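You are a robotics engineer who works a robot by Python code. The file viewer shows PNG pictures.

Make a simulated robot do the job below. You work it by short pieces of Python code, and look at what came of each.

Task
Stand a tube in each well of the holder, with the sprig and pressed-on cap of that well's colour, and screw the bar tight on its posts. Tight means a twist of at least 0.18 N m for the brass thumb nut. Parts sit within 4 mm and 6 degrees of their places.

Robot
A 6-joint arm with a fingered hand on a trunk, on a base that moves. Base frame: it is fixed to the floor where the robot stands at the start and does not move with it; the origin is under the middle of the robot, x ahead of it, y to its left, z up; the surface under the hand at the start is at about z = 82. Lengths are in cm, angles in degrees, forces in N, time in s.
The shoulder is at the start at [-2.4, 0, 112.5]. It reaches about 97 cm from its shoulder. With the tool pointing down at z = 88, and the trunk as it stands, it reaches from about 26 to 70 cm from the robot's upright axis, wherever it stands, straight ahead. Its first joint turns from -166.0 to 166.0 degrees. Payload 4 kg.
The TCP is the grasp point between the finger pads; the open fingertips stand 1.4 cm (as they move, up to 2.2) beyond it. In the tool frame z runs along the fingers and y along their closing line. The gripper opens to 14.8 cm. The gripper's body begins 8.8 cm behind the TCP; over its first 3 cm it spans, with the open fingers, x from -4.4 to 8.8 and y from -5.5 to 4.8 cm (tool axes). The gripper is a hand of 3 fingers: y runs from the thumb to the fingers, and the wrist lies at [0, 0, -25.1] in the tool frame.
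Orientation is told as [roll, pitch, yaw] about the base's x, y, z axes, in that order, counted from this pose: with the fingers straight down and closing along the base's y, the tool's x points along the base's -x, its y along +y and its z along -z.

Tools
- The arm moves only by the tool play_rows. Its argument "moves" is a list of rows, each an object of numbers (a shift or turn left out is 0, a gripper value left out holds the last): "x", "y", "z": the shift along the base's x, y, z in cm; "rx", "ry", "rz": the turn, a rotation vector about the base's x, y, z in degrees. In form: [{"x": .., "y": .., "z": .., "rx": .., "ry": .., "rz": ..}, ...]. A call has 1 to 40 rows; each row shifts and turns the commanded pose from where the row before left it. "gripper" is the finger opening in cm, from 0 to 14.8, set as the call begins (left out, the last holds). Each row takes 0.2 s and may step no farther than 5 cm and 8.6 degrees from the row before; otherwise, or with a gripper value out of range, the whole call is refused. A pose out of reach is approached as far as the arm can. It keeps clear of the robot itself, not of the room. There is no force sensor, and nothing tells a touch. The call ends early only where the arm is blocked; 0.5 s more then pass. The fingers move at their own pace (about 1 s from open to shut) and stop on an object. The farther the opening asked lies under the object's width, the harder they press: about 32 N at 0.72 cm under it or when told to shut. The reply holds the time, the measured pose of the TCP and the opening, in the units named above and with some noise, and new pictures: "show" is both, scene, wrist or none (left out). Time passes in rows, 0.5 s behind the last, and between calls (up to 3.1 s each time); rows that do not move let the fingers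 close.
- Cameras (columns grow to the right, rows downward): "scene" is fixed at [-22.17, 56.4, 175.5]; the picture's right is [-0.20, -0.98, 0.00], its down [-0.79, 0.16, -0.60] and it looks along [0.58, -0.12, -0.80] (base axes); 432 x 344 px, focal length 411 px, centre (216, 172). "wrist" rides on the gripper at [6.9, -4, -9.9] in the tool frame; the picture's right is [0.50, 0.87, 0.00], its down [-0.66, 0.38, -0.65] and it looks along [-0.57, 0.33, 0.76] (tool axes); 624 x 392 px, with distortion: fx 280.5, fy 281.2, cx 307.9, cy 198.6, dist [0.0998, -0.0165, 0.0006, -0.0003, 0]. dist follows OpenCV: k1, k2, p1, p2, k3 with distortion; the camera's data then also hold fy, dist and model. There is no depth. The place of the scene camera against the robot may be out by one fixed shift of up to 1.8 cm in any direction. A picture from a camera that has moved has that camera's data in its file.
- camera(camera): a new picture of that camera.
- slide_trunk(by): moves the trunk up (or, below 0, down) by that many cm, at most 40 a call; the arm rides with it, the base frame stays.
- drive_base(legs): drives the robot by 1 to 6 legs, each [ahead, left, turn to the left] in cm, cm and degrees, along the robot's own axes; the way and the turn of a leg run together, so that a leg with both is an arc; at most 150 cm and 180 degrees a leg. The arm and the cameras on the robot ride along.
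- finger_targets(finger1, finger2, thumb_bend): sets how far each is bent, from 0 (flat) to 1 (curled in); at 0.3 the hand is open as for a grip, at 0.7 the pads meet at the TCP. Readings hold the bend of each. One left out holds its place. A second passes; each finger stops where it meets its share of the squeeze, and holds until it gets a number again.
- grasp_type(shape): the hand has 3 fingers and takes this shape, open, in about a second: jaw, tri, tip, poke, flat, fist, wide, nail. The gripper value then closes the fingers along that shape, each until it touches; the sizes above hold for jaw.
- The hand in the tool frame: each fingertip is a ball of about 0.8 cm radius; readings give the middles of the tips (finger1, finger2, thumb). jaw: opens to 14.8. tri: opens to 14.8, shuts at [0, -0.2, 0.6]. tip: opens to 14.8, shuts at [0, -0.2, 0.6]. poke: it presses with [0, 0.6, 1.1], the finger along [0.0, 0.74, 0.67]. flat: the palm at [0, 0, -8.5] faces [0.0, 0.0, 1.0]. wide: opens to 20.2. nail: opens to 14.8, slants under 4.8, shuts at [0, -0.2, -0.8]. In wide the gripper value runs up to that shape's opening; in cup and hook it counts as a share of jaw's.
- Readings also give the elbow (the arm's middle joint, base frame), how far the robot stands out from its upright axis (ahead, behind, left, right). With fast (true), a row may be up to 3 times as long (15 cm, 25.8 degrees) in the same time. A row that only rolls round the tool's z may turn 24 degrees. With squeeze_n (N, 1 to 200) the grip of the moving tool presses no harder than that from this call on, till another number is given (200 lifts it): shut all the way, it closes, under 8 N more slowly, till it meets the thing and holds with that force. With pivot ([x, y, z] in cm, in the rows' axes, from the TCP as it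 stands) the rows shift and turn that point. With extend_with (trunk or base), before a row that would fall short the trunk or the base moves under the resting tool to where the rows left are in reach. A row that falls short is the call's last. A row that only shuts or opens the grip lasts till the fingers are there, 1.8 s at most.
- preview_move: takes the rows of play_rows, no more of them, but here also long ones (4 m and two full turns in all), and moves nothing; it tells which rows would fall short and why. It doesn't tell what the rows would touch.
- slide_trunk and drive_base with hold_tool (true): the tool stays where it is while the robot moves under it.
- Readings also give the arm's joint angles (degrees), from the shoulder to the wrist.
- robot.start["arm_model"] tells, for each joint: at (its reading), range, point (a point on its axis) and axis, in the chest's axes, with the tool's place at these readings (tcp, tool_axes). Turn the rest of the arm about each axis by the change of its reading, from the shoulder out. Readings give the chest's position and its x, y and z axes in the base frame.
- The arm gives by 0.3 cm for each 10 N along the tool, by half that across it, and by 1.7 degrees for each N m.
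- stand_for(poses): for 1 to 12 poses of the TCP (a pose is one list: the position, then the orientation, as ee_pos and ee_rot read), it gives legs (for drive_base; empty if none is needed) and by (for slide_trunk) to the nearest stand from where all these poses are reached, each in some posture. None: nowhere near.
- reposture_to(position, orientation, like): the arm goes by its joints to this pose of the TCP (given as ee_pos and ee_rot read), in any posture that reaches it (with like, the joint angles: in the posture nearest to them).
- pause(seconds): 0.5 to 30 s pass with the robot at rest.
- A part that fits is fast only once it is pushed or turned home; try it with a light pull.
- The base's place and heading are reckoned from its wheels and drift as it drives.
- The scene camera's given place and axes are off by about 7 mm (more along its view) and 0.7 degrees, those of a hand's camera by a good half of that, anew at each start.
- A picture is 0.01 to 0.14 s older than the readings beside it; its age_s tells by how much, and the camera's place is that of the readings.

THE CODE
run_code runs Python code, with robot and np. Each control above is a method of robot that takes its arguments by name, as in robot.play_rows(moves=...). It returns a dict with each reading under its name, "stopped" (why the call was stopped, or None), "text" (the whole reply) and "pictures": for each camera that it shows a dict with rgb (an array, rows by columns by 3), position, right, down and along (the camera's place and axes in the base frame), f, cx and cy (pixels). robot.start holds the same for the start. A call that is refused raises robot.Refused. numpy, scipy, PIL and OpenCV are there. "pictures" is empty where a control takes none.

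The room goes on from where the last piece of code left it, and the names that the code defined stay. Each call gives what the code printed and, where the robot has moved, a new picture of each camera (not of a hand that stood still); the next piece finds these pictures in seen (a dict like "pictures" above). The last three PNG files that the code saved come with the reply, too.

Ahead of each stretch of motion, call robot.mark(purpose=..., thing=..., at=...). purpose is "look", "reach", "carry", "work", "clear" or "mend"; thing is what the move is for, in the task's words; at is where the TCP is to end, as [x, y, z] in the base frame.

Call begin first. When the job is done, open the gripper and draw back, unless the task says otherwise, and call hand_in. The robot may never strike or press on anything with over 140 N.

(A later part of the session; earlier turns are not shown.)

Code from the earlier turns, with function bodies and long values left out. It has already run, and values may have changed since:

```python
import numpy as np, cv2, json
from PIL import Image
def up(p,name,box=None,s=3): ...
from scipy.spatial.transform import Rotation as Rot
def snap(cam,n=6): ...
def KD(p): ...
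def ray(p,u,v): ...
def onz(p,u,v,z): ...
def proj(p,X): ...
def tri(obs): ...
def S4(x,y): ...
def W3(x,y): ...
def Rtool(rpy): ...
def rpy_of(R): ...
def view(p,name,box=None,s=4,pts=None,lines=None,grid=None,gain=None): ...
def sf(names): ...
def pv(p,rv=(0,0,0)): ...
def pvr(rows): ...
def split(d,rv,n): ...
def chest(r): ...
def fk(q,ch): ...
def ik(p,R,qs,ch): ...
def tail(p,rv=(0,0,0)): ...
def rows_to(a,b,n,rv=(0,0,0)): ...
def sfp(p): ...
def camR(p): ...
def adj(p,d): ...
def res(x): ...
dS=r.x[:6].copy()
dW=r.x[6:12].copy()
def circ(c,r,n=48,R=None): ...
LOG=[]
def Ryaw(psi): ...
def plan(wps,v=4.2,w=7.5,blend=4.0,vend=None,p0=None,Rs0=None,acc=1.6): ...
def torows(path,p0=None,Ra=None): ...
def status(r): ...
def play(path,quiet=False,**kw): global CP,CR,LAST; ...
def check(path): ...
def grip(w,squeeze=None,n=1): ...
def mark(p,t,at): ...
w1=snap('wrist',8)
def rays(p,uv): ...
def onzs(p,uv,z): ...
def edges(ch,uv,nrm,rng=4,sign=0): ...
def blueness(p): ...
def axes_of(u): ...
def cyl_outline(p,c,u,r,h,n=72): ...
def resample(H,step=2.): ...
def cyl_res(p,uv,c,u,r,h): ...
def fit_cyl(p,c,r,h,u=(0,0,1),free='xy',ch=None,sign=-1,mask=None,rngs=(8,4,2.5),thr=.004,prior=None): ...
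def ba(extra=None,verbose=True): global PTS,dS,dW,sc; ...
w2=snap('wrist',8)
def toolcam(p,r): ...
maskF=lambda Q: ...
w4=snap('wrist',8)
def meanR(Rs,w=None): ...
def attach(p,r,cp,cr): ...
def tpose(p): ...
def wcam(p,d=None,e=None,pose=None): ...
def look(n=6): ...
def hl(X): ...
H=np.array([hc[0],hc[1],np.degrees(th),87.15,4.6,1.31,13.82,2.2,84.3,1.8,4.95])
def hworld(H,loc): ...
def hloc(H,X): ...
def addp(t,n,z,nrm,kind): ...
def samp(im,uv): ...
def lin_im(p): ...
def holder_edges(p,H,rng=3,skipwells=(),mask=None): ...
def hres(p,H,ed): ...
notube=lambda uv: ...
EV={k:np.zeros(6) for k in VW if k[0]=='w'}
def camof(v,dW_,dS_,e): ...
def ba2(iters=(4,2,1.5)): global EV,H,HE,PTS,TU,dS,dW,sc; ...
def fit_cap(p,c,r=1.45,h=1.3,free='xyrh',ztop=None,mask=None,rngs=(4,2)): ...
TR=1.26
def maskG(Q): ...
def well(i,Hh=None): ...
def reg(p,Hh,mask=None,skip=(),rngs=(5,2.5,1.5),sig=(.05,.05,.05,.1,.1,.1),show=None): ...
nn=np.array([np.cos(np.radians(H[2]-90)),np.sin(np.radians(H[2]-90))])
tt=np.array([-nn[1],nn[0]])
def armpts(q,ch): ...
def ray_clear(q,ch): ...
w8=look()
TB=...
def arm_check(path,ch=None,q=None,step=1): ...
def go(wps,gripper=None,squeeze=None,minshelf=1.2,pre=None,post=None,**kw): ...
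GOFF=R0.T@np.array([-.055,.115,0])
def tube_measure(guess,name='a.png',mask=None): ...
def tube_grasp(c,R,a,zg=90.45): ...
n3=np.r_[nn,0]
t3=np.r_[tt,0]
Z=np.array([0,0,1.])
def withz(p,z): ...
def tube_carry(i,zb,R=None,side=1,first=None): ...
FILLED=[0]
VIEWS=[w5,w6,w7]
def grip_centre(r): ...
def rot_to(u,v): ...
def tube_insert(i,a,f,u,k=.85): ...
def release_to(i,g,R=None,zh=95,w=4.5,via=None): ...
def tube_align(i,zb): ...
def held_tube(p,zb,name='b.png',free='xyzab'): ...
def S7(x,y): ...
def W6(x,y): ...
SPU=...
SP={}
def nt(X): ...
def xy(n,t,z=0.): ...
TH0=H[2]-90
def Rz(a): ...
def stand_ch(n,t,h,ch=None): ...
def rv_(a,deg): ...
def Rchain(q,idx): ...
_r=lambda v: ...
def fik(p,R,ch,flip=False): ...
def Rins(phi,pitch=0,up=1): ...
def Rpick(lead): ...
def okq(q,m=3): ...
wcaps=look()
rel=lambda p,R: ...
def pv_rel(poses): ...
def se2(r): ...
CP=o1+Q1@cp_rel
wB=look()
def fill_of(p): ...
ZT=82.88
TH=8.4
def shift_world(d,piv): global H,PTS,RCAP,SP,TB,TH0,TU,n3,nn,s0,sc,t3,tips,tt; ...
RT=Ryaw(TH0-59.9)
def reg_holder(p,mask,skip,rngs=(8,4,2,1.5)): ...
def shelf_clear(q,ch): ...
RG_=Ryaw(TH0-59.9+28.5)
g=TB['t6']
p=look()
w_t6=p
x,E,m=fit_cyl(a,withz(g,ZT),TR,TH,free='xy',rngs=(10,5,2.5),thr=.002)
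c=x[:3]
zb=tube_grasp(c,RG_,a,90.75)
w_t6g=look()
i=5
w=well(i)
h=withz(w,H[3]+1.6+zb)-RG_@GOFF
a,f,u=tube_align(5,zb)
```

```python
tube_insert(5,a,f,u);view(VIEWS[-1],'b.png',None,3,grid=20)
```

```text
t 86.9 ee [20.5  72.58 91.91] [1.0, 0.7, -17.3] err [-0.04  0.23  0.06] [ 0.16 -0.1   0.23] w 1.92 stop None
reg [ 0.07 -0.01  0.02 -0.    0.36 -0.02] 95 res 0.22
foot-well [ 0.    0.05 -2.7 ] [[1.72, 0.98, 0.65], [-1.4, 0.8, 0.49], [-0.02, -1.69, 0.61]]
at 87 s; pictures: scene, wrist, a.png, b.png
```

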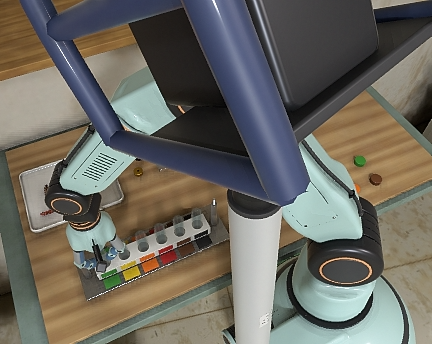

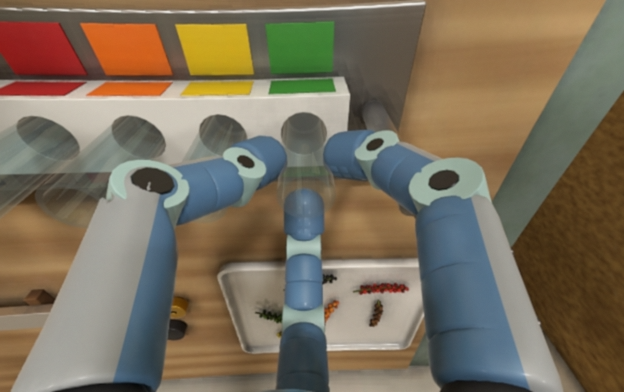

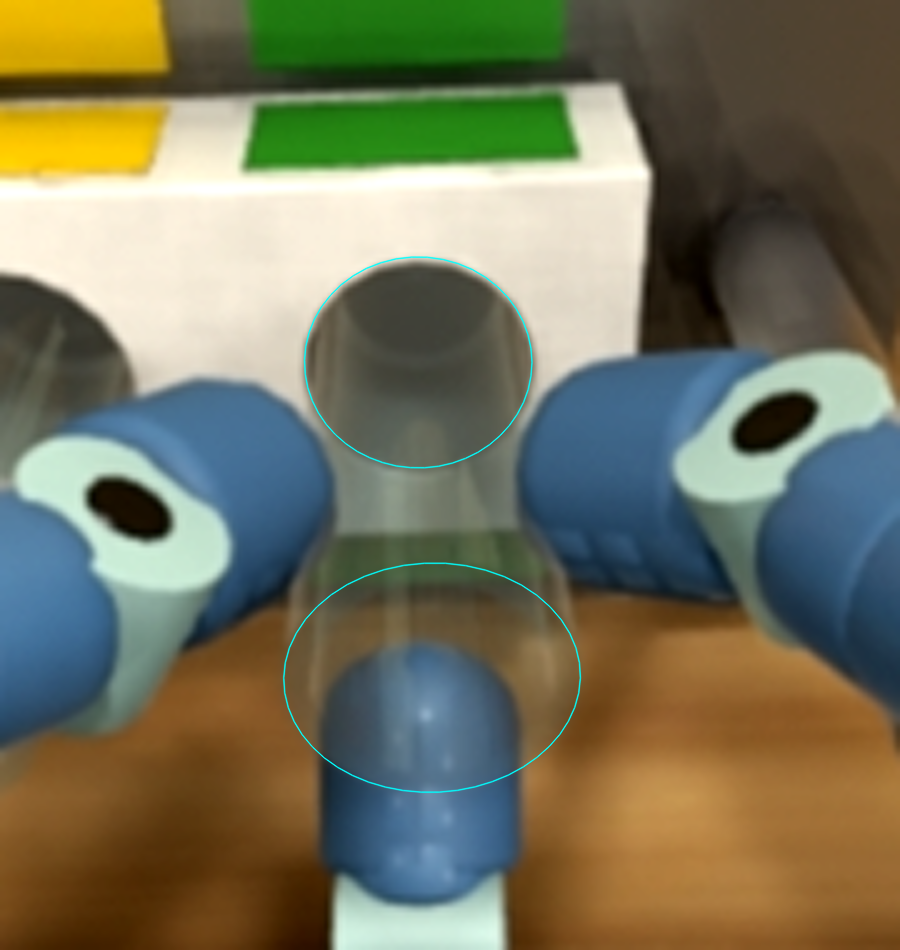

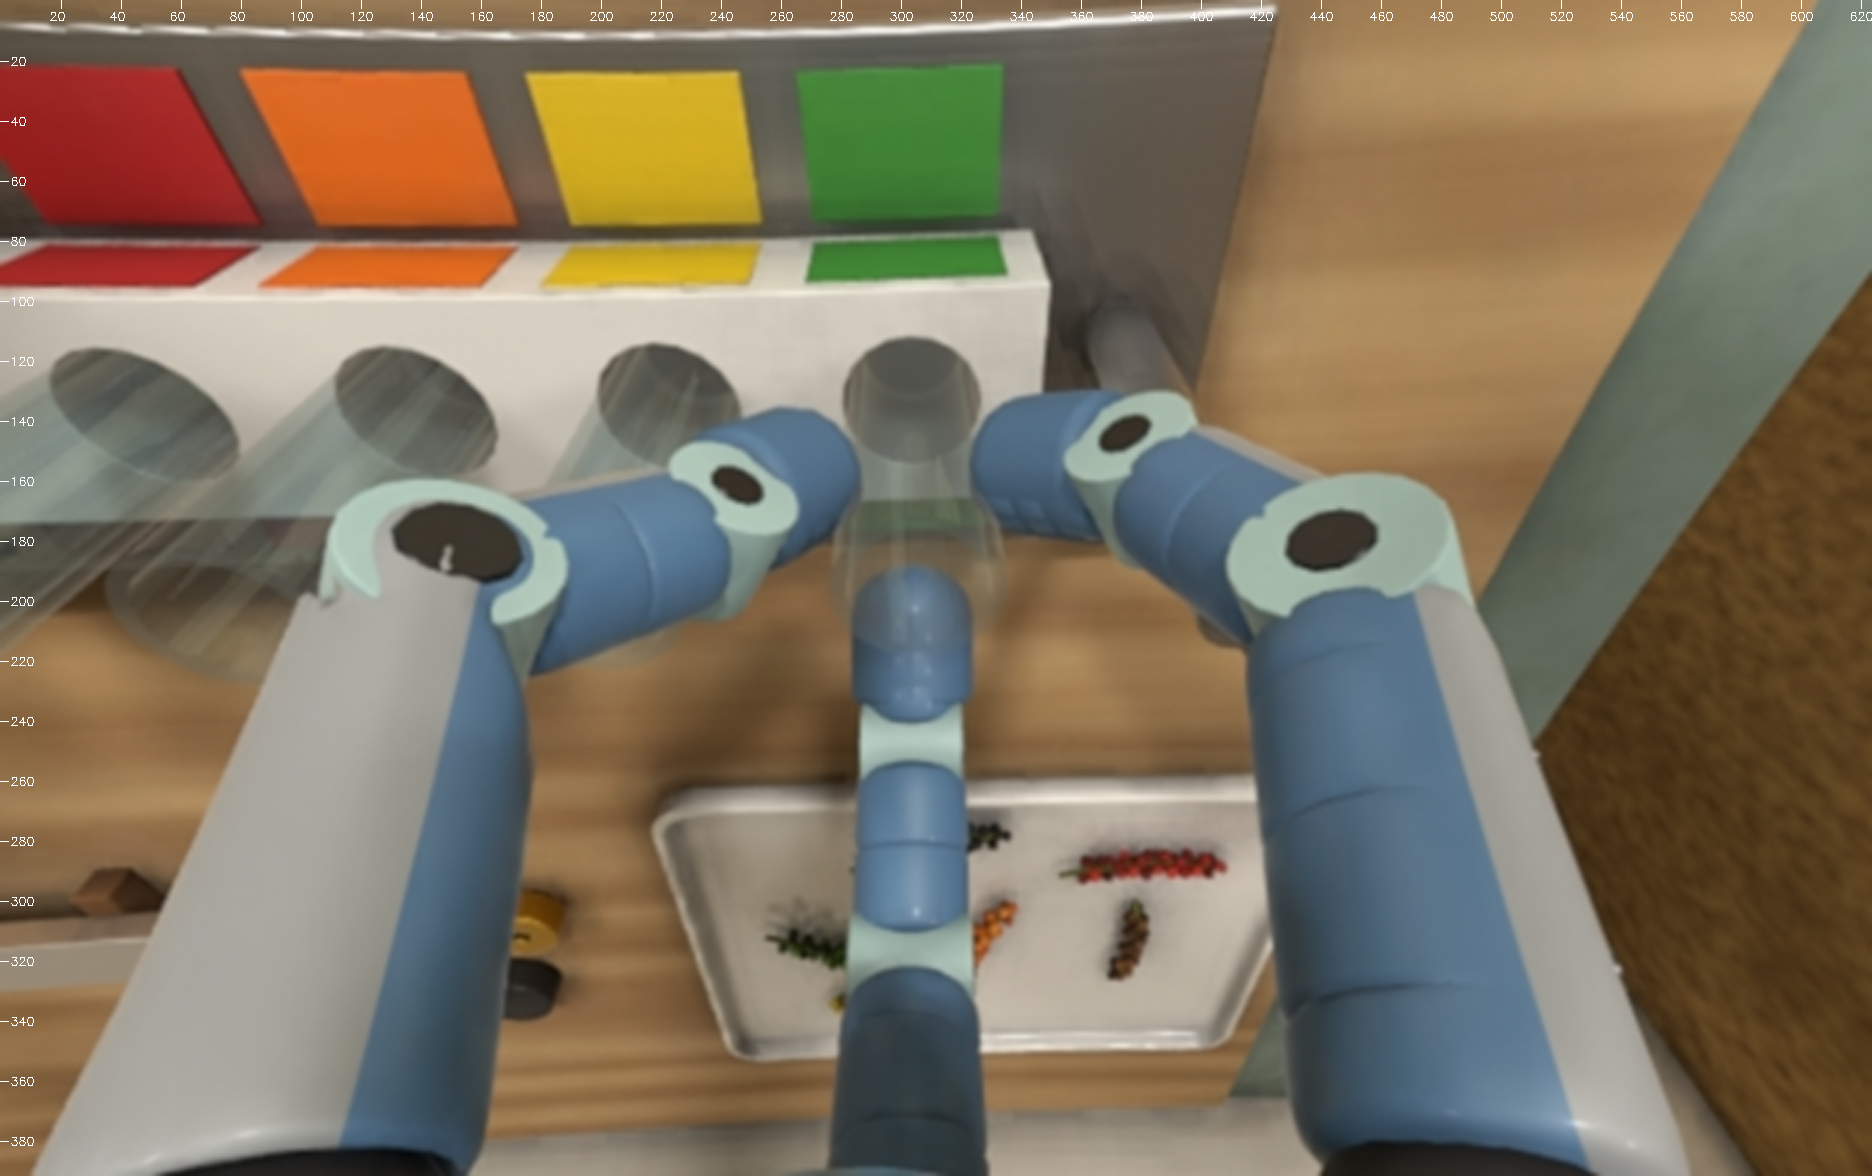

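```python
view(w_t6,'a.png',(190,110,420,280),7,grid=10)
view(w_t6g,'b.png',(170,140,440,310),6,grid=10)
view(VIEWS[-2],'c.png',(220,220,430,330),8,grid=10)
```

```text
at 87 s; pictures: a.png, b.png, c.png
```

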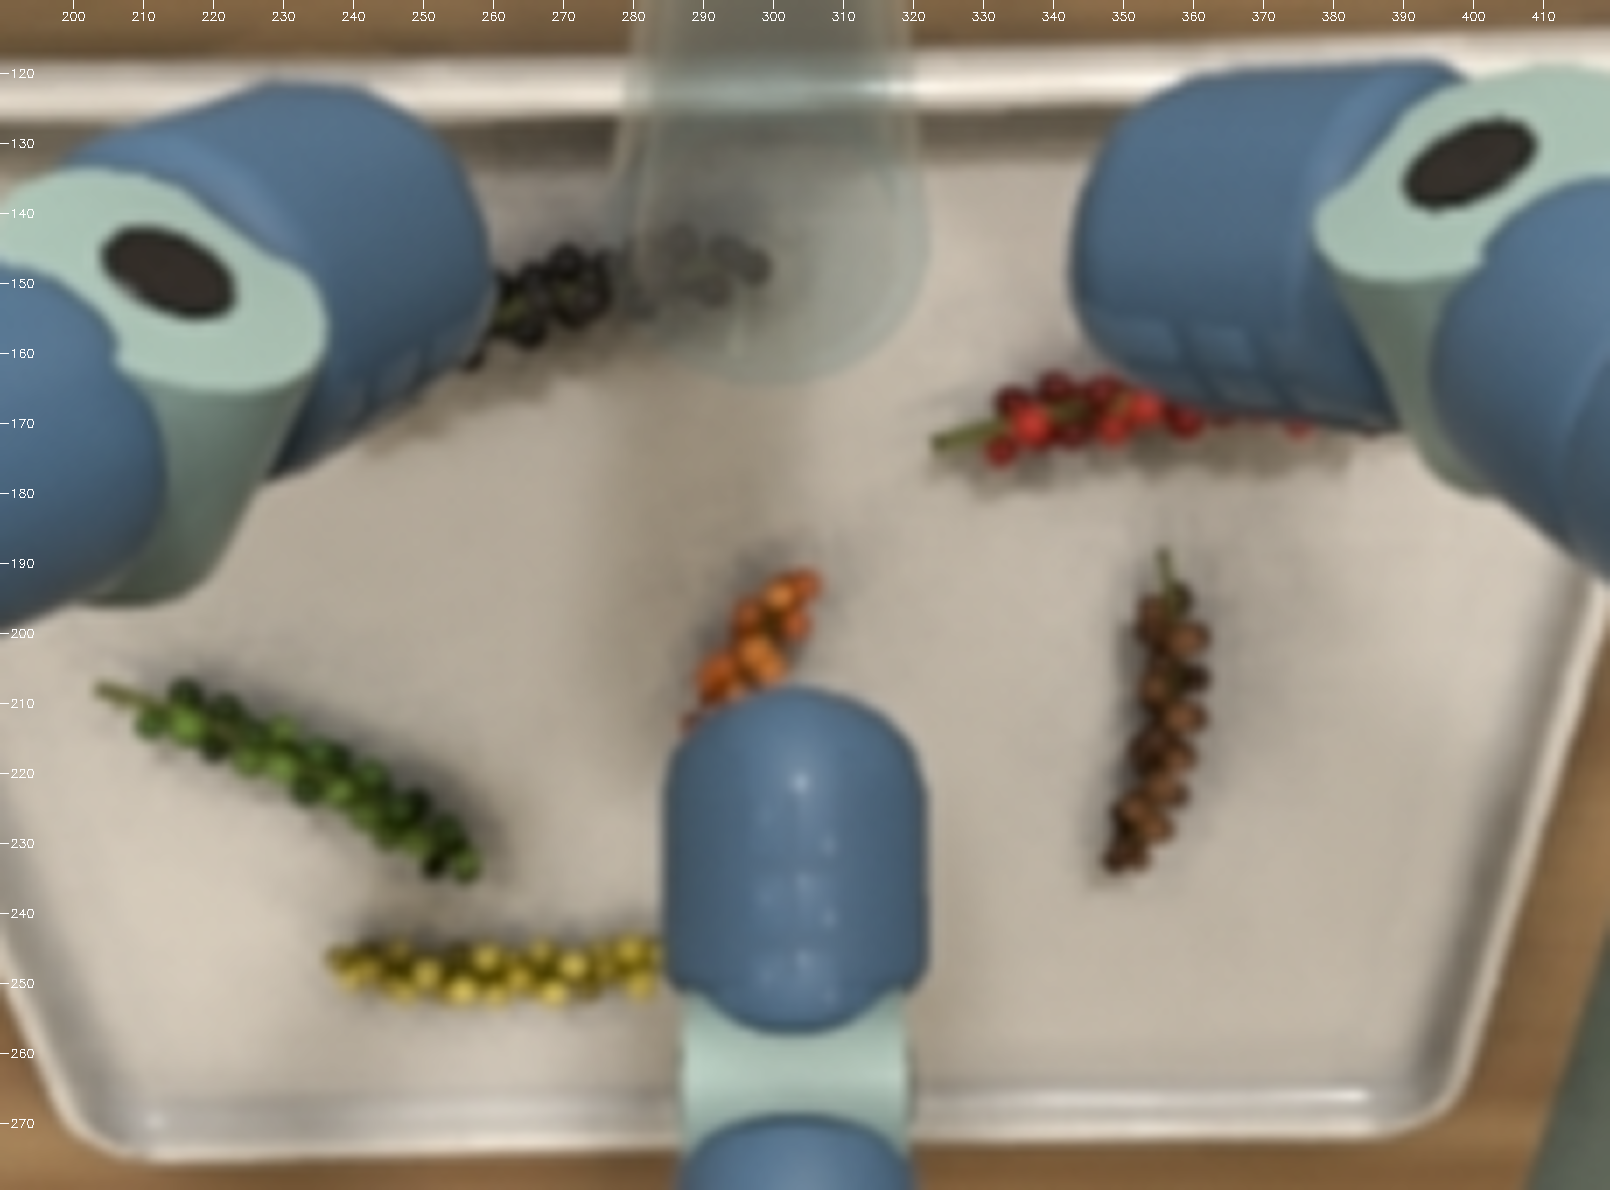

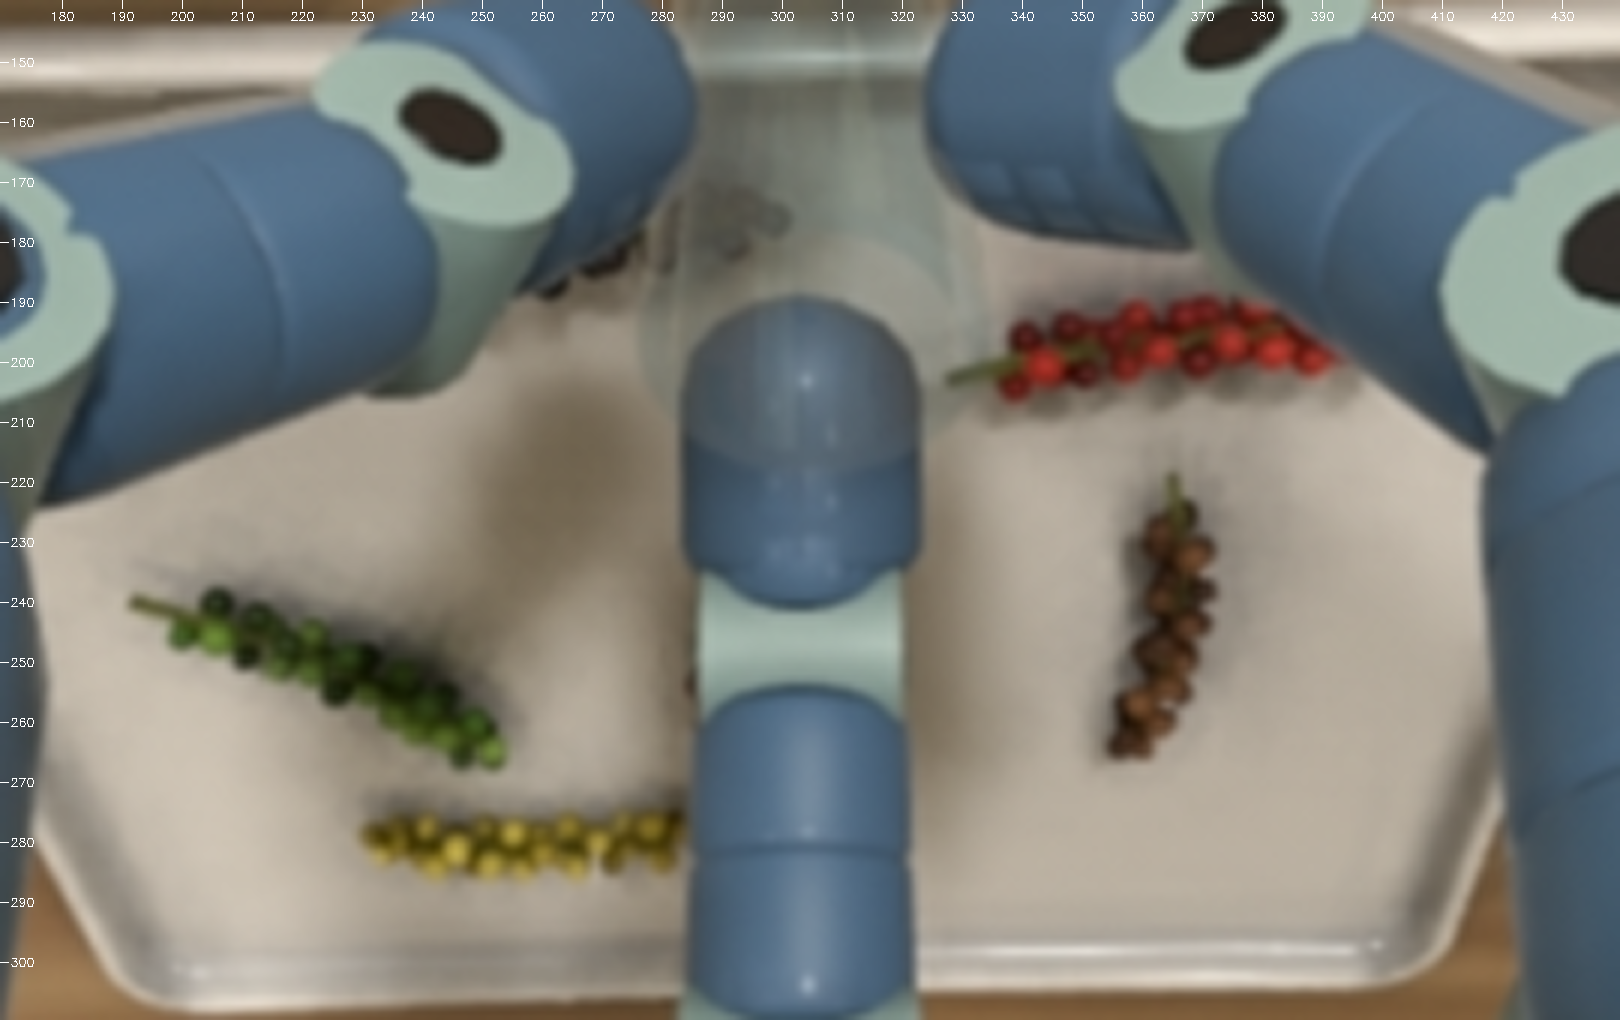

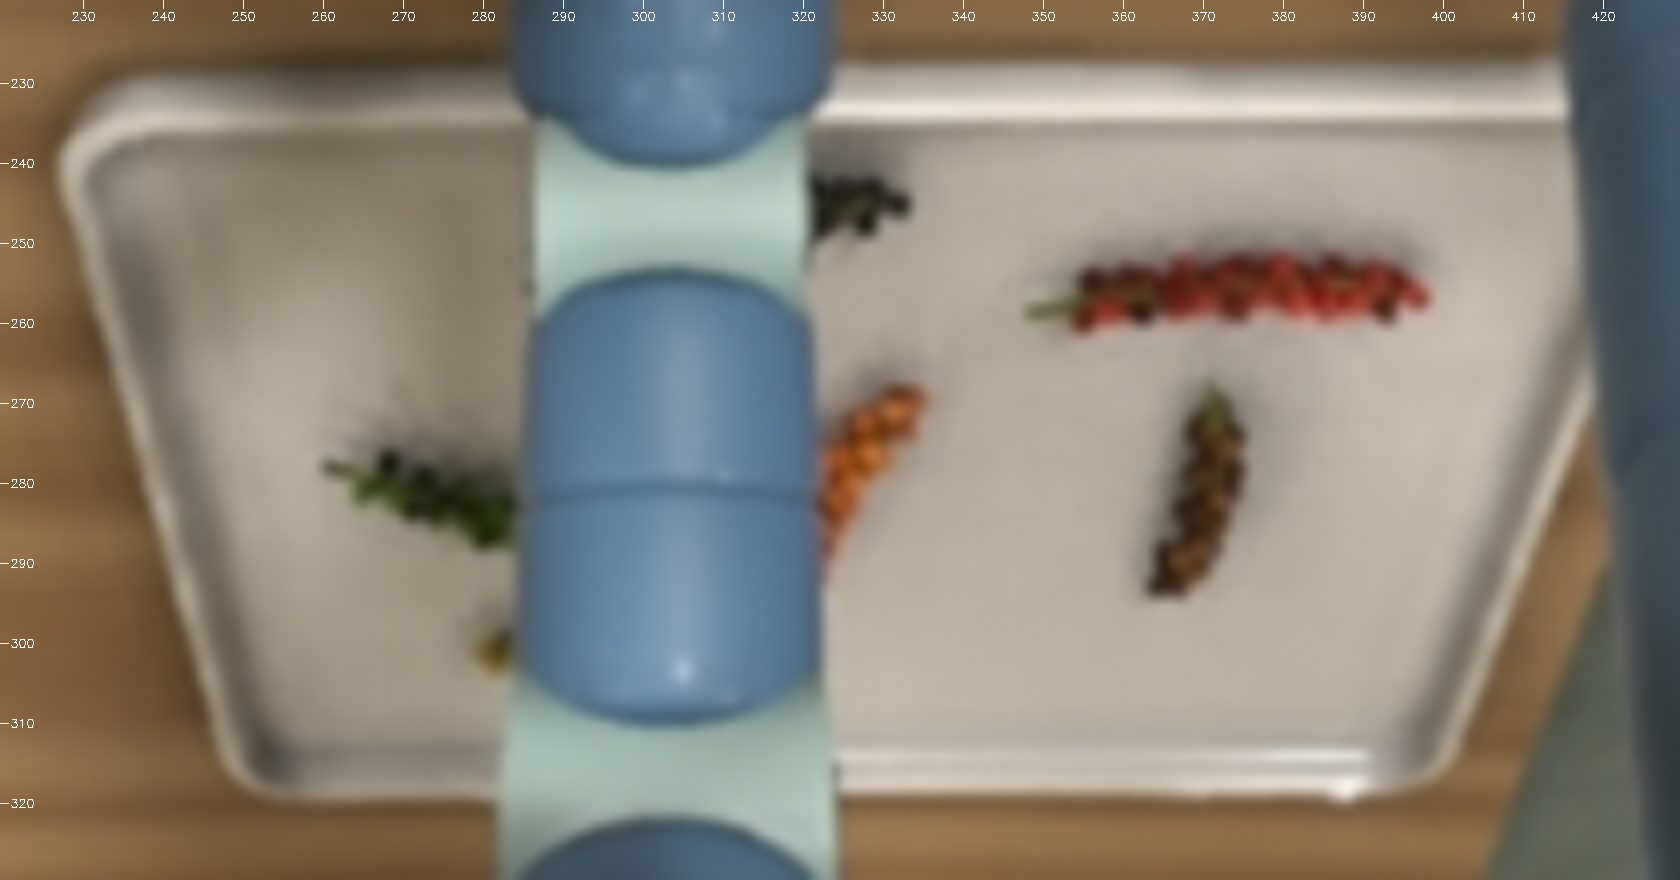

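```python
A1_=wcam(w_t6);A2_=wcam(w_t6g);A3_=reg(VIEWS[-2],H,notube,range(6));aw0=camof('w0',dW,dS,EV['w0'])
ob={'red stem':[(A1_,323,173),(A2_,327.7,202.7),(A3_,348,258.7)],'green stem':[(A1_,203.3,207.8),(A2_,191.3,239.7),(A3_,260,277.8)],'brown stem':[(A1_,355.7,188.3),(A2_,365,219),(A3_,371,267.5)],
'black end':[(A1_,297.5,148),(A2_,298.7,176),(A3_,331.5,245)],'green end':[(A1_,256,233.5),(A2_,251.5,264.8)],'brown end':[(A1_,349,232.5),(A2_,356,263.8),(A3_,364.7,292.7)],'yellow end':[(A1_,238,246.5),(A2_,231.8,278.8),(A3_,280.5,301)],'red berry':[(A1_,337,170.3),(A2_,343.8,200.8)]}
for k,o in ob.items():
    X,r=tri(o);print(k,nt(X),np.abs(r).max())
for k in('red','green','brown'):
    X,r=tri(ob[k+' stem']+[(aw0,*W6(*SPU[k][0][1]))]);print(k,nt(X),np.abs(r).max())
for k,v in SP.items():print(k,nt(v[0]),nt(v[1]))
```

```text
reg [ 0.    0.07  0.1  -0.03  0.16 -0.06] 170 res 0.14
red stem [59.38 70.67 83.55] 1.0
green stem [63.22 58.67 83.58] 0.5
brown stem [61.23 73.81 83.62] 1.2
black end [56.73 68.46 83.47] 1.1
green end [67.43 63.26 83.4 ] 0.3
brown end [67.78 73.63 83.29] 0.7
yellow end [69.35 60.97 83.54] 0.6
red berry [58.57 71.88 84.32] 0.6
red [59.09 70.65 83.89] 0.9
green [63.03 58.76 83.74] 0.5
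brown [61.17 73.8  83.72] 1.1
yellow [69.05 66.92 83.9 ] [69.15 60.98 83.9 ]
green [62.98 58.78 83.9 ] [66.89 63.49 83.9 ]
orange [67.29 66.81 83.9 ] [61.23 68.74 83.9 ]
brown [61.21 73.72 83.9 ] [67.37 73.53 83.9 ]
red [59.19 70.67 83.9 ] [58.72 76.73 83.9 ]
black [58.27 62.7  83.9 ] [56.41 68.37 83.9 ]
at 87 s; pictures: none, as the robot has not moved
```

```python
for nm_,v1,v2,v3 in(('front inner rim edge',127,153.5,235.3),('back outer rim edge',274.3,307,319.2)):
    for z in(83.6,83.9,84.2,84.5):print(nm_,z,[round(nt(onz(A,u_,v_,z))[0],2) for A,u_,v_ in((A1_,250,v1),(A2_,195 if v1<200 else 260,v2+(1.5 if v1<200 else 0)),(A3_,270,v3))])
print('front outer',[(z,round(nt(onz(A1_,250,118.3,z))[0],2),round(nt(onz(A3_,270,228,z))[0],2)) for z in(82.9,83.3,84.2)])
print('wall foot',[round(nt(onz(A1_,u_,v_,83.15))[0],2) for u_,v_ in((270,133),(325,132.5))],[round(nt(onz(A1_,u_,v_,83.15))[0],2) for u_,v_ in((330,263),)])
print('right side',nt(onz(A1_,418,192,84.2)),nt(onz(A1_,414,190,83.15)),'left',nt(onz(A1_,190,243,84.2)),nt(onz(A1_,198,243,83.15)))
# top-down mosaics of the tray
def ortho(A,z,n0,n1,t0,t1,s=50):
    N,T=np.mgrid[n1:n0:-1/s,t1:t0:-1/s];X=N[...,None]*n3+T[...,None]*t3+z*Z
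    uv=proj(A,X.reshape(-1,3)).reshape(N.shape+(2,)).astype(np.float32)
    im=cv2.remap(A['rgb'],uv[...,0],uv[...,1],cv2.INTER_CUBIC)
    for n in range(int(n0)+1,int(n1)+1):cv2.putText(im,str(n),(2,int((n1-n)*s)+4),0,.4,(0,0,255),1);cv2.line(im,(20,int((n1-n)*s)),(28,int((n1-n)*s)),(0,0,255))
    for t in range(int(t0)+1,int(t1)+1):cv2.putText(im,str(t),(int((t1-t)*s)-8,12),0,.4,(0,0,255),1);cv2.line(im,(int((t1-t)*s),15),(int((t1-t)*s),22),(0,0,255))
    return im
Image.fromarray(ortho(A1_,83.6,52,76,54,82,45)).save('a.png');Image.fromarray(ortho(aw0,83.6,52,76,54,82,45)).save('b.png')
```

```text
front inner rim edge 83.6 [np.float64(54.63), np.float64(54.62), np.float64(54.62)]
front inner rim edge 83.9 [np.float64(54.48), np.float64(54.44), np.float64(54.3)]
front inner rim edge 84.2 [np.float64(54.34), np.float64(54.26), np.float64(53.97)]
front inner rim edge 84.5 [np.float64(54.19), np.float64(54.08), np.float64(53.64)]
back outer rim edge 83.6 [np.float64(74.66), np.float64(75.03), np.float64(74.49)]
back outer rim edge 83.9 [np.float64(74.23), np.float64(74.49), np.float64(73.9)]
back outer rim edge 84.2 [np.float64(73.8), np.float64(73.95), np.float64(73.3)]
back outer rim edge 84.5 [np.float64(73.37), np.float64(73.4), np.float64(72.71)]
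front outer [(82.9, np.float64(54.22), np.float64(54.11)), (83.3, np.float64(54.04), np.float64(53.7)), (84.2, np.float64(53.63), np.float64(52.76))]
wall foot [np.float64(55.42), np.float64(55.52)] [np.float64(73.39)]
right side [61.4  79.48 84.2 ] [62.01 79.55 83.15] left [67.72 56.18 84.2 ] [68.96 56.38 83.15]
at 87 s; pictures: a.png, b.png
```

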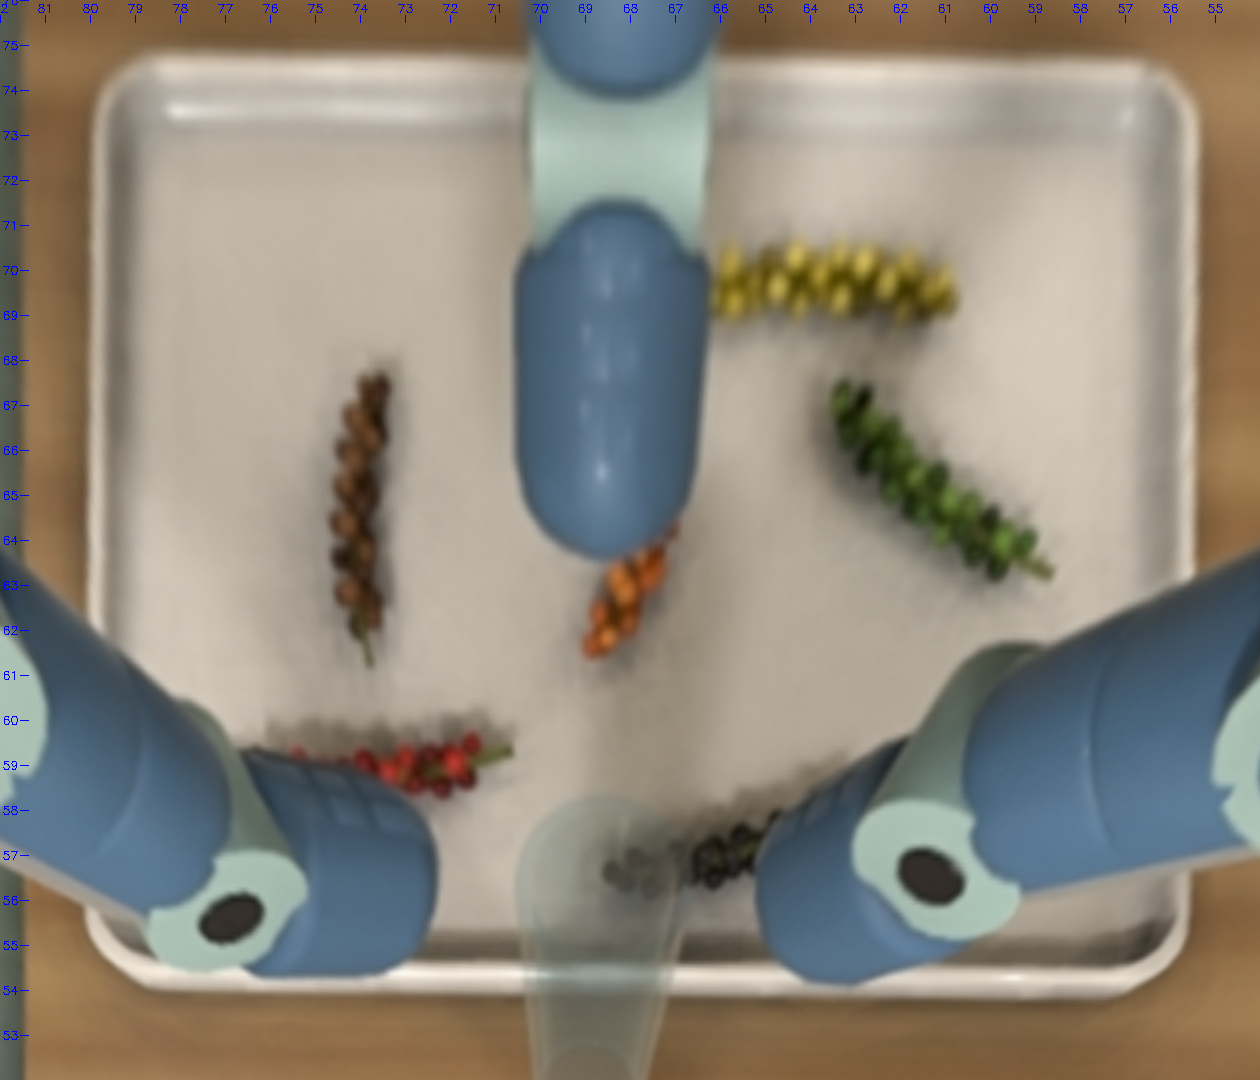

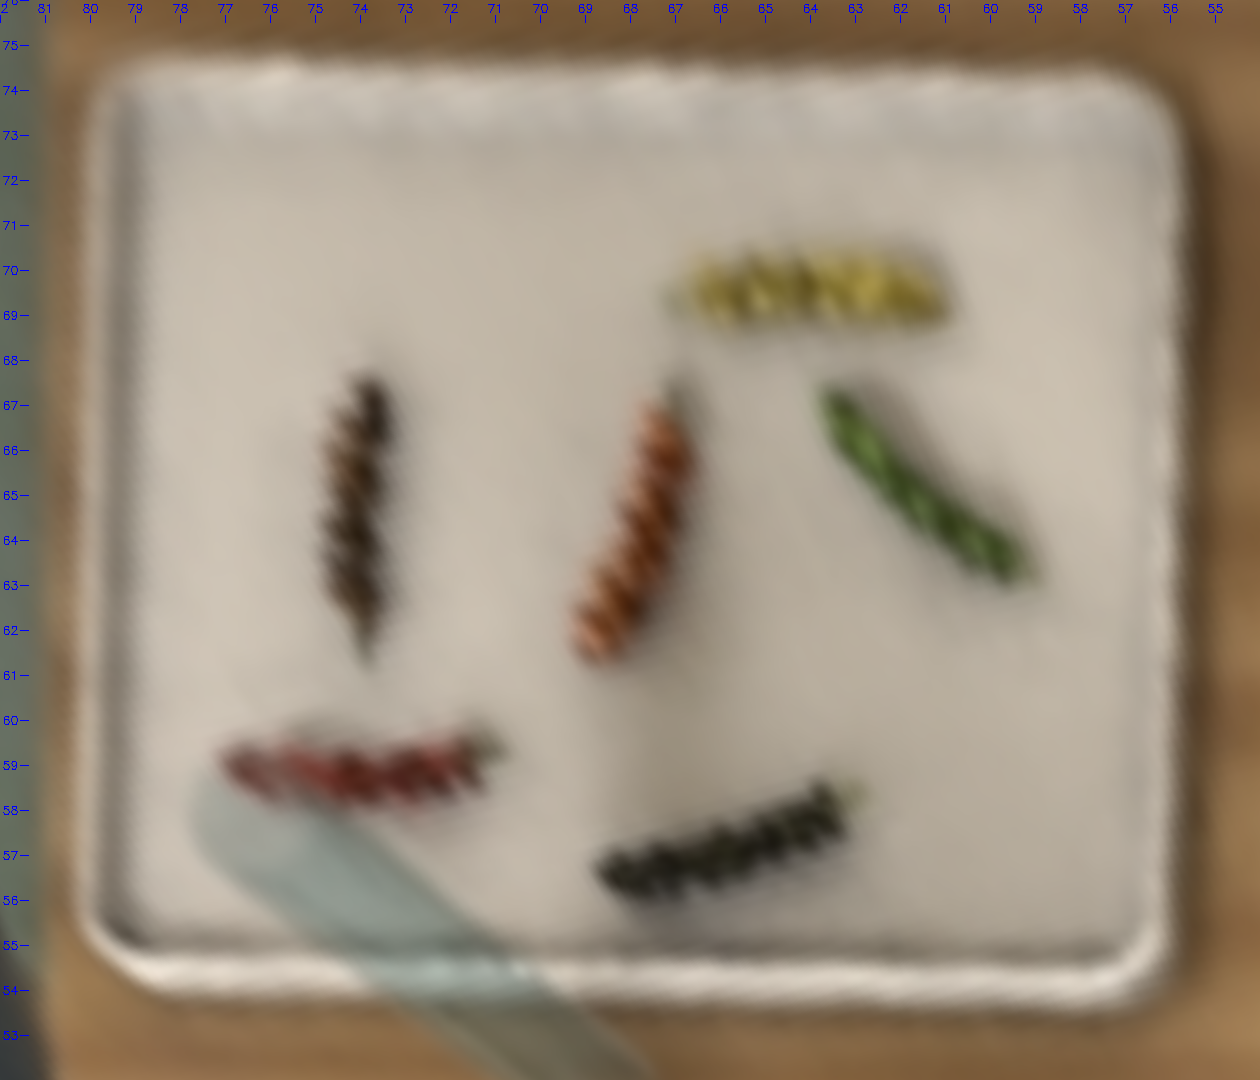

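```python
ZS=83.6
SC={'red':[(59.35,70.67),(58.78,73.8),(58.98,76.95)],'brown':[(61.2,73.8),(64.5,74.1),(67.65,73.62)],'green':[(63.2,58.65),(64.95,61.3),(67.45,63.35)],
    'yellow':[(69.3,67.1),(69.7,64),(69.3,60.8)],'orange':[(67.7,66.95),(64.4,67.5),(61.45,68.9)],'black':[(58.4,62.75),(57.1,65.6),(56.6,68.65)]}
SC={k:np.array([xy(*q,ZS) for q in v]) for k,v in SC.items()}
def curve(C,s):
    s=np.atleast_1d(s)[:,None];return C[0]*2*(s-.5)*(s-1)+C[1]*4*s*(1-s)+C[2]*2*s*(s-.5)
def sprig_grasp_pose(k,stemfirst=True,yoff=-.4,dist=None,z=84.5):
    C=SC[k];L=np.linalg.norm(C[2]-C[0])
    dist=dist or (1.95 if stemfirst else 2.45);s=1-dist/L if stemfirst else dist/L;ds=1.3/L
    pa,pb,pc=curve(C,[s-ds,s+ds,s]);R=Rpick(pa-pb if stemfirst else pb-pa)
    ctr=(pc*2+pa+pb)/4
    return withz(ctr,z)-R@(GOFF+[0,yoff,0]),R
def ortho2(A,c,z,half=5,s=80,lines=(),name='a.png'):
    n0,t0,_=nt(c);im=ortho(A,z,n0-half,n0+half,t0-half,t0+half,s)
    for L in lines:
        q=np.array([[(t0+half-x[:2]@tt)*s,(n0+half-x[:2]@nn)*s] for x in L]);cv2.polylines(im,[np.round(q*8).astype(np.int32)],False,(0,255,255),1,cv2.LINE_AA,3)
    Image.fromarray(im).save(name)
def tipcircles(P,R,w):
    r=w/2+.8;return [circ(P+R@(GOFF+r*np.array(d)),.8) for d in((.866,.5,0),(-.866,.5,0),(0,-1,0))]
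def sprig_measure(k,stemfirst,w=3.4,adjust=True,**kw):
    p=look();A=wcam(p);C=SC[k];im=p['rgb'].astype(float)
    ss=np.linspace(.17,.95,40);X=curve(C,ss);T=curve(C,ss+.01)-X;T/=np.linalg.norm(T,axis=1)[:,None];N=np.c_[-T[:,1],T[:,0],0*ss]
    o=np.arange(-1.2,1.201,.03);uv=proj(A,(X[:,None]+o[None,:,None]*N[:,None]).reshape(-1,3));c=samp(im,uv).reshape(len(ss),len(o),3)
    fing=(c[...,2]>c[...,0]+8)|((c[...,1]>c[...,0]+6)&(c[...,2]>.8*c[...,1]));bg=np.percentile(c[...,2][~fing],80)
    m=(c[...,2]<.42*bg)&~fing;good=(fing.sum(1)==0)&(m.sum(1)>12)
    if good.sum()>=8:
        lo=np.array([o[r].min() for r in m[good]]);hi=np.array([o[r].max() for r in m[good]]);mid=(lo+hi)/2;sg=ss[good]
        wt=np.array([[len(sg),(sg-.5).sum()],[(sg-.5).sum(),((sg-.5)**2).sum()+.08]]);b=np.linalg.solve(wt,[mid.sum(),(mid*(sg-.5)).sum()])
        print('lateral',b,'width',np.median(hi-lo),'rows',good.sum(),sg.min().round(2),sg.max().round(2))
        if adjust:SC[k]=C+N[len(N)//2]*(b[0]+b[1]*np.array([-.5,0,.5]))[:,None]
    else:print('few rows',good.sum())
    P,R=sprig_grasp_pose(k,stemfirst,**kw)
    ortho2(A,SC[k][1],ZS,lines=[curve(SC[k],np.linspace(0,1,20))]+tipcircles(P,R,w));return p,A
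mark('clear','tube in the green well',CP+[0,0,6]);grip(3.4);FILLED.append(5)
P,R=sprig_grasp_pose('red');mark('reach','red sprig',P)
go([(withz(CP,98),None),(withz(P-5*n3-1*t3,94),R),(withz(P,89.5),None)],blend=[2.0,3])
p,A=sprig_measure('red',True);view(A,'b.png',None,2)
```

```text
t 88.1 ee [20.49 72.58 91.94] [1.1, 0.7, -17.3] err [-0.05  0.23  0.09] [ 0.25 -0.13  0.23] w 3.47 stop None
t 91.3 ee [39.41 87.45 89.58] [0.1, 0.0, -78.1] err [-0.    0.55  0.08] [ 0.02 -0.1  -0.  ] w 3.42 stop None
lateral [ 0.15 -0.31] width 1.110000000000001 rows 25 0.43 0.91
at 91 s; pictures: scene, wrist, a.png, b.png
```

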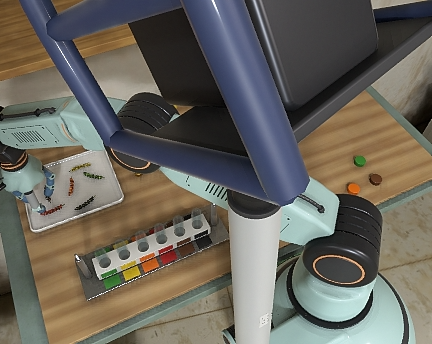

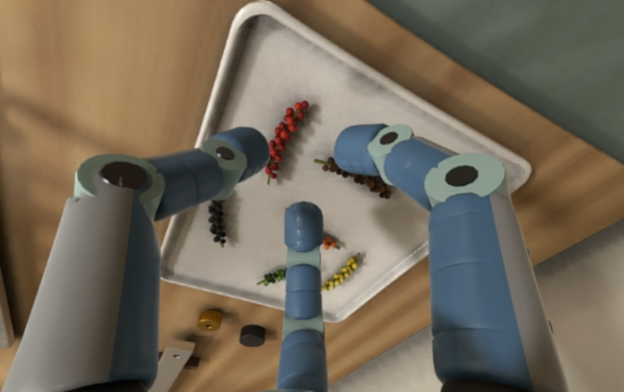

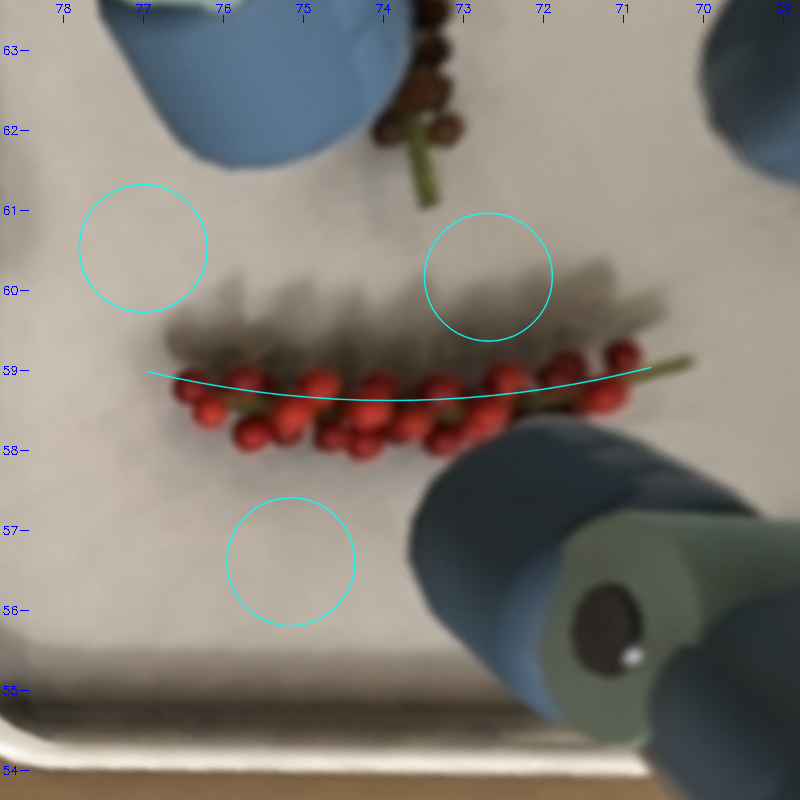

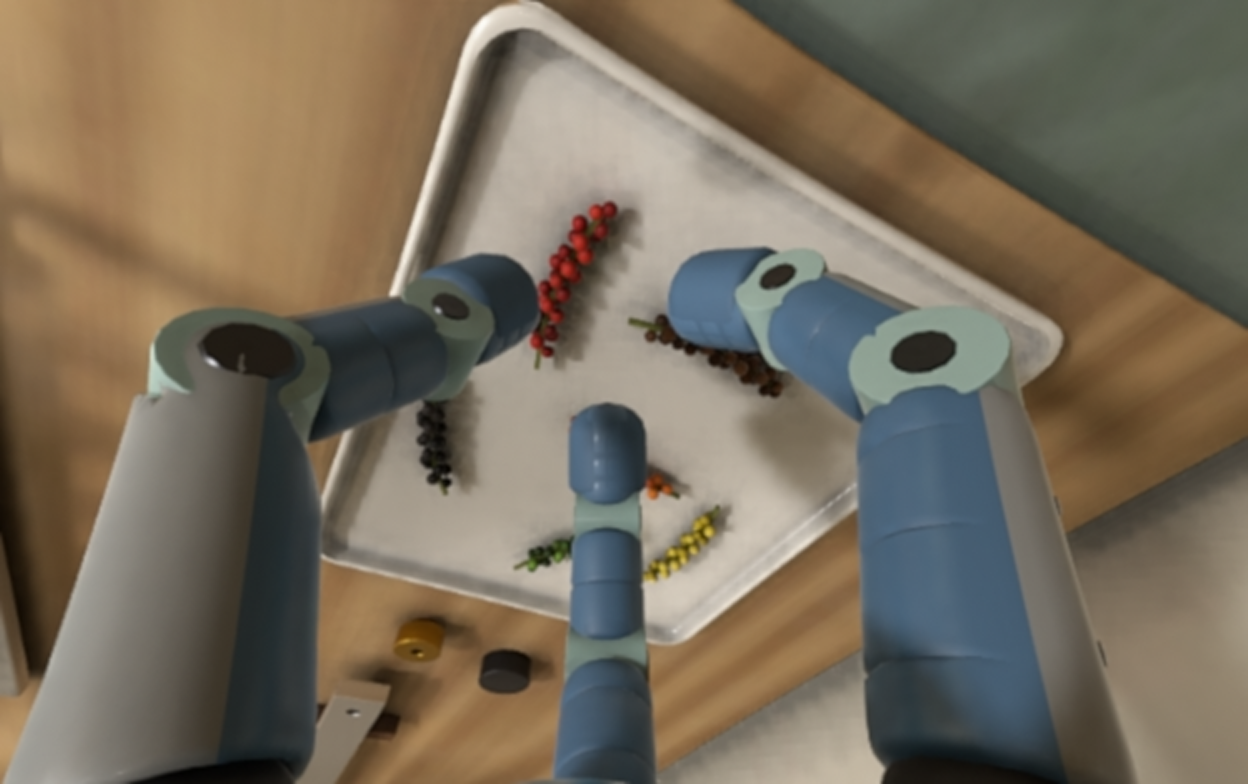

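```python
def jac(q,ch):
    p,R,_=fk(q,ch);J=[]
    for i in(0,1,3,4,5,6):
        z=np.array(q,float);z[i]+=.01;a,b,_=fk(z,ch);J.append(np.r_[a-p,np.degrees(Rot.from_matrix(b@R.T).as_rotvec())]/.01)
    return np.array(J).T
def jerr(p):
    r=p['read'];q=np.array(r['joint angles']);ch=chest(r);J=jac(q,ch);c=p['src']['cmd']
    E={k:np.r_[p['src'][k][0]-c[0],np.degrees(Rot.from_matrix(p['src'][k][1]@c[1].T).as_rotvec())] for k in('ee','cam')}
    a,b,_=fk(q,ch);E['fk']=np.r_[a-c[0],np.degrees(Rot.from_matrix(b@c[1].T).as_rotvec())]
    i=[j for j,l in enumerate(LOG) if l['time_s']==r['time_s']];prev=np.array(LOG[i[0]-1]['joint angles']) if i and i[0]>0 else q
    print('%5.1f'%r['time_s'],'ee',E['ee'][:3],'cam',E['cam'][:3],'fk',E['fk'][:3],'dq',np.linalg.solve(J,(E['ee']+E['cam'])/2),'moved',np.round((q-prev)[[0,1,3,4,5,6]],1),'q1',q[0])
allv=sorted([w1,w2,w4,w8,wcaps,wB,w_t6,w_t6g,p]+VIEWS,key=lambda v:v['read']['time_s'])
np.set_printoptions(linewidth=250)
for v in allv:jerr(v)
```

```text
3.0 ee [0.   0.08 0.13] cam [0.03 0.05 0.09] fk [-0.07 -0.    0.11] dq [-0.01  0.02 -0.32  0.31  0.52 -0.58] moved [0. 0. 0. 0. 0. 0.] q1 -37.1
  4.6 ee [0.01 0.01 0.02] cam [0.08 0.15 0.09] fk [ 0.   -0.03  0.06] dq [-0.07 -0.05 -0.06  0.01 -0.01  0.23] moved [-0.4  7.7  1.8 -3.6 -9.6 30.4] q1 -37.5
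  9.2 ee [-0.03 -0.02  0.12] cam [-0.09 -0.13 -0.07] fk [-0.05 -0.25 -0.07] dq [-0.03 -0.21  0.36 -0.06 -0.24  0.15] moved [-24.2  22.8 -52.7   3.9  32.3  17.8] q1 -61.7
 10.2 ee [-0.1   0.03  0.02] cam [-0.11  0.09  0.11] fk [-0.06 -0.12  0.07] dq [-0.13 -0.17  0.24 -0.04 -0.28  0.2 ] moved [-0.1  1.2  0.1 -0.2 -1.4  0.3] q1 -61.8
 12.1 ee [-0.09  0.01  0.1 ] cam [0.   0.05 0.11] fk [-0.13 -0.08  0.08] dq [-0.09 -0.21  0.22 -0.12 -0.21  0.19] moved [ 0.3  2.5  1.1 -0.4 -3.6  0.4] q1 -61.5
 13.2 ee [-0.1   0.01  0.09] cam [-0.01  0.05  0.11] fk [-0.05 -0.13  0.07] dq [-0.07 -0.22  0.25 -0.05 -0.25  0.13] moved [0.1 0.  0.  0.  0.  0. ] q1 -61.4
 16.2 ee [-0.19 -0.04  0.05] cam [-0.08 -0.02  0.1 ] fk [-0.2  -0.06  0.05] dq [-0.11 -0.22  0.16  0.08  0.12  0.07] moved [ 23.4 -38.2  36.1 -54.9 -16.1   9.1] q1 -38.0
 25.2 ee [-0.   -0.21 -0.05] cam [ 0.02 -0.23  0.05] fk [-0.03 -0.2   0.08] dq [ 0.08 -0.31  0.58 -0.07 -0.26 -0.06] moved [-51.    4.9 -12.5  -5.6  12.   53.4] q1 -64.7
 27.3 ee [-0.02 -0.11  0.06] cam [ 0.09 -0.    0.07] fk [ 0.02 -0.19  0.07] dq [ 0.03 -0.1   0.07 -0.05  0.04 -0.18] moved [-0.7  2.9  2.9 -3.3 -6.3  3.4] q1 -65.4
 39.5 ee [ 0.08 -0.09 -0.  ] cam [ 0.19  0.09 -0.03] fk [ 0.06 -0.16 -0.02] dq [ 0.15  0.1  -0.21  0.14  0.09 -0.32] moved [-62.4  20.1 -41.9  -6.9  26.6  64.8] q1 -67.2
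 41.6 ee [ 0.22 -0.03  0.1 ] cam [0.31 0.03 0.01] fk [ 0.16 -0.15  0.07] dq [ 0.12  0.05 -0.22 -0.25  0.05 -0.2 ] moved [ 0.9  3.2  1.   1.3 -4.1 -0.9] q1 -66.3
 54.4 ee [ 0.09 -0.04  0.12] cam [ 0.11 -0.    0.17] fk [ 0.11 -0.14  0.21] dq [ 0.1  -0.13 -0.01  0.09  0.05 -0.27] moved [-63.5  19.  -39.   -6.5  24.8  64.9] q1 -69.5
 56.4 ee [ 0.07 -0.26  0.19] cam [ 0.01 -0.22  0.11] fk [-0.05 -0.27  0.15] dq [ 0.04 -0.41  0.57 -0.15  0.04 -0.12] moved [ 0.6  2.4  2.8  0.7 -5.1 -0.2] q1 -68.9
 68.0 ee [-0.05 -0.05 -0.04] cam [ 0.   -0.01  0.07] fk [-0.08 -0.2  -0.06] dq [ 0.1  -0.08  0.09  0.14 -0.07 -0.45] moved [-14.5 -56.9  92.7  -2.7 -35.8  16.1] q1 -9.3
 72.2 ee [-0.1   0.16 -0.05] cam [0.06 0.33 0.22] fk [0.03 0.18 0.06] dq [-0.25  0.03 -0.24  0.22  0.24 -0.06] moved [ 0.2  0.  -0.2  0.1  0.1 -0.3] q1 -9.1
 74.7 ee [-0.04  0.12  0.08] cam [0.02 0.31 0.05] fk [-0.01  0.1   0.11] dq [-0.03  0.13 -0.38  0.31  0.19 -0.46] moved [-41.4  11.6  -9.2  -7.4   0.7  63.9] q1 -50.5
 76.9 ee [-0.09  0.23 -0.09] cam [-0.02  0.31 -0.08] fk [-0.04  0.25 -0.  ] dq [-0.2   0.21 -0.16 -0.16 -0.35  0.09] moved [-0.2  4.9  1.8 -3.3 -7.1  3.6] q1 -50.7
 80.1 ee [-0.05  0.19 -0.02] cam [-0.02  0.2   0.06] fk [-0.06  0.18  0.01] dq [ 0.02  0.21 -0.44  0.43  0.22 -0.16] moved [  7.2  14.8 -37.2   6.3  21.8 -42.1] q1 -43.5
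 82.7 ee [-0.03  0.42  0.04] cam [-0.05  0.35  0.08] fk [ 0.04  0.17 -0.05] dq [-0.11  0.31 -0.73  0.38  0.3   0.05] moved [0.  0.  0.1 0.  0.  0. ] q1 -42.9
 84.8 ee [-0.01  0.09  0.17] cam [-0.03  0.04  0.  ] fk [-0.09  0.1   0.22] dq [-0.07  0.   -0.18  0.    0.22 -0.19] moved [-11.1 -19.   26.4  -2.4  -6.   12.9] q1 -54.0
 86.9 ee [-0.04  0.23  0.06] cam [-0.12  0.24  0.05] fk [-0.09  0.18  0.14] dq [-0.21  0.11 -0.3  -0.05  0.11 -0.09] moved [ 1.   4.2  2.5 -0.3 -7.8 -0.2] q1 -53.0
 91.3 ee [-0.    0.55  0.08] cam [0.2  0.47 0.19] fk [0.13 0.48 0.18] dq [-0.18  1.   -2.26 -0.01  1.19  0.05] moved [ 10.6  32.1 -62.7   3.4  30.1  45.4] q1 -42.4
at 91 s; pictures: none, as the robot has not moved
```

```python
w_red=p;OFFB=np.array([-.02,.22,.05]);CP=CP+OFFB
for v in allv:
    if v['read']['time_s']>72:
        v['src']['cmd']=(v['src']['cmd'][0]+OFFB,v['src']['cmd'][1]);v.pop('tp',None)
WT={'cmd':.4,'ee':1.,'cam':1.}
view(w_red,'a.png',(150,150,410,380),7,grid=10)
view(VIEWS[-2],'b.png',(160,250,220,310),10,grid=10)
```

```text
at 91 s; pictures: a.png, b.png
```

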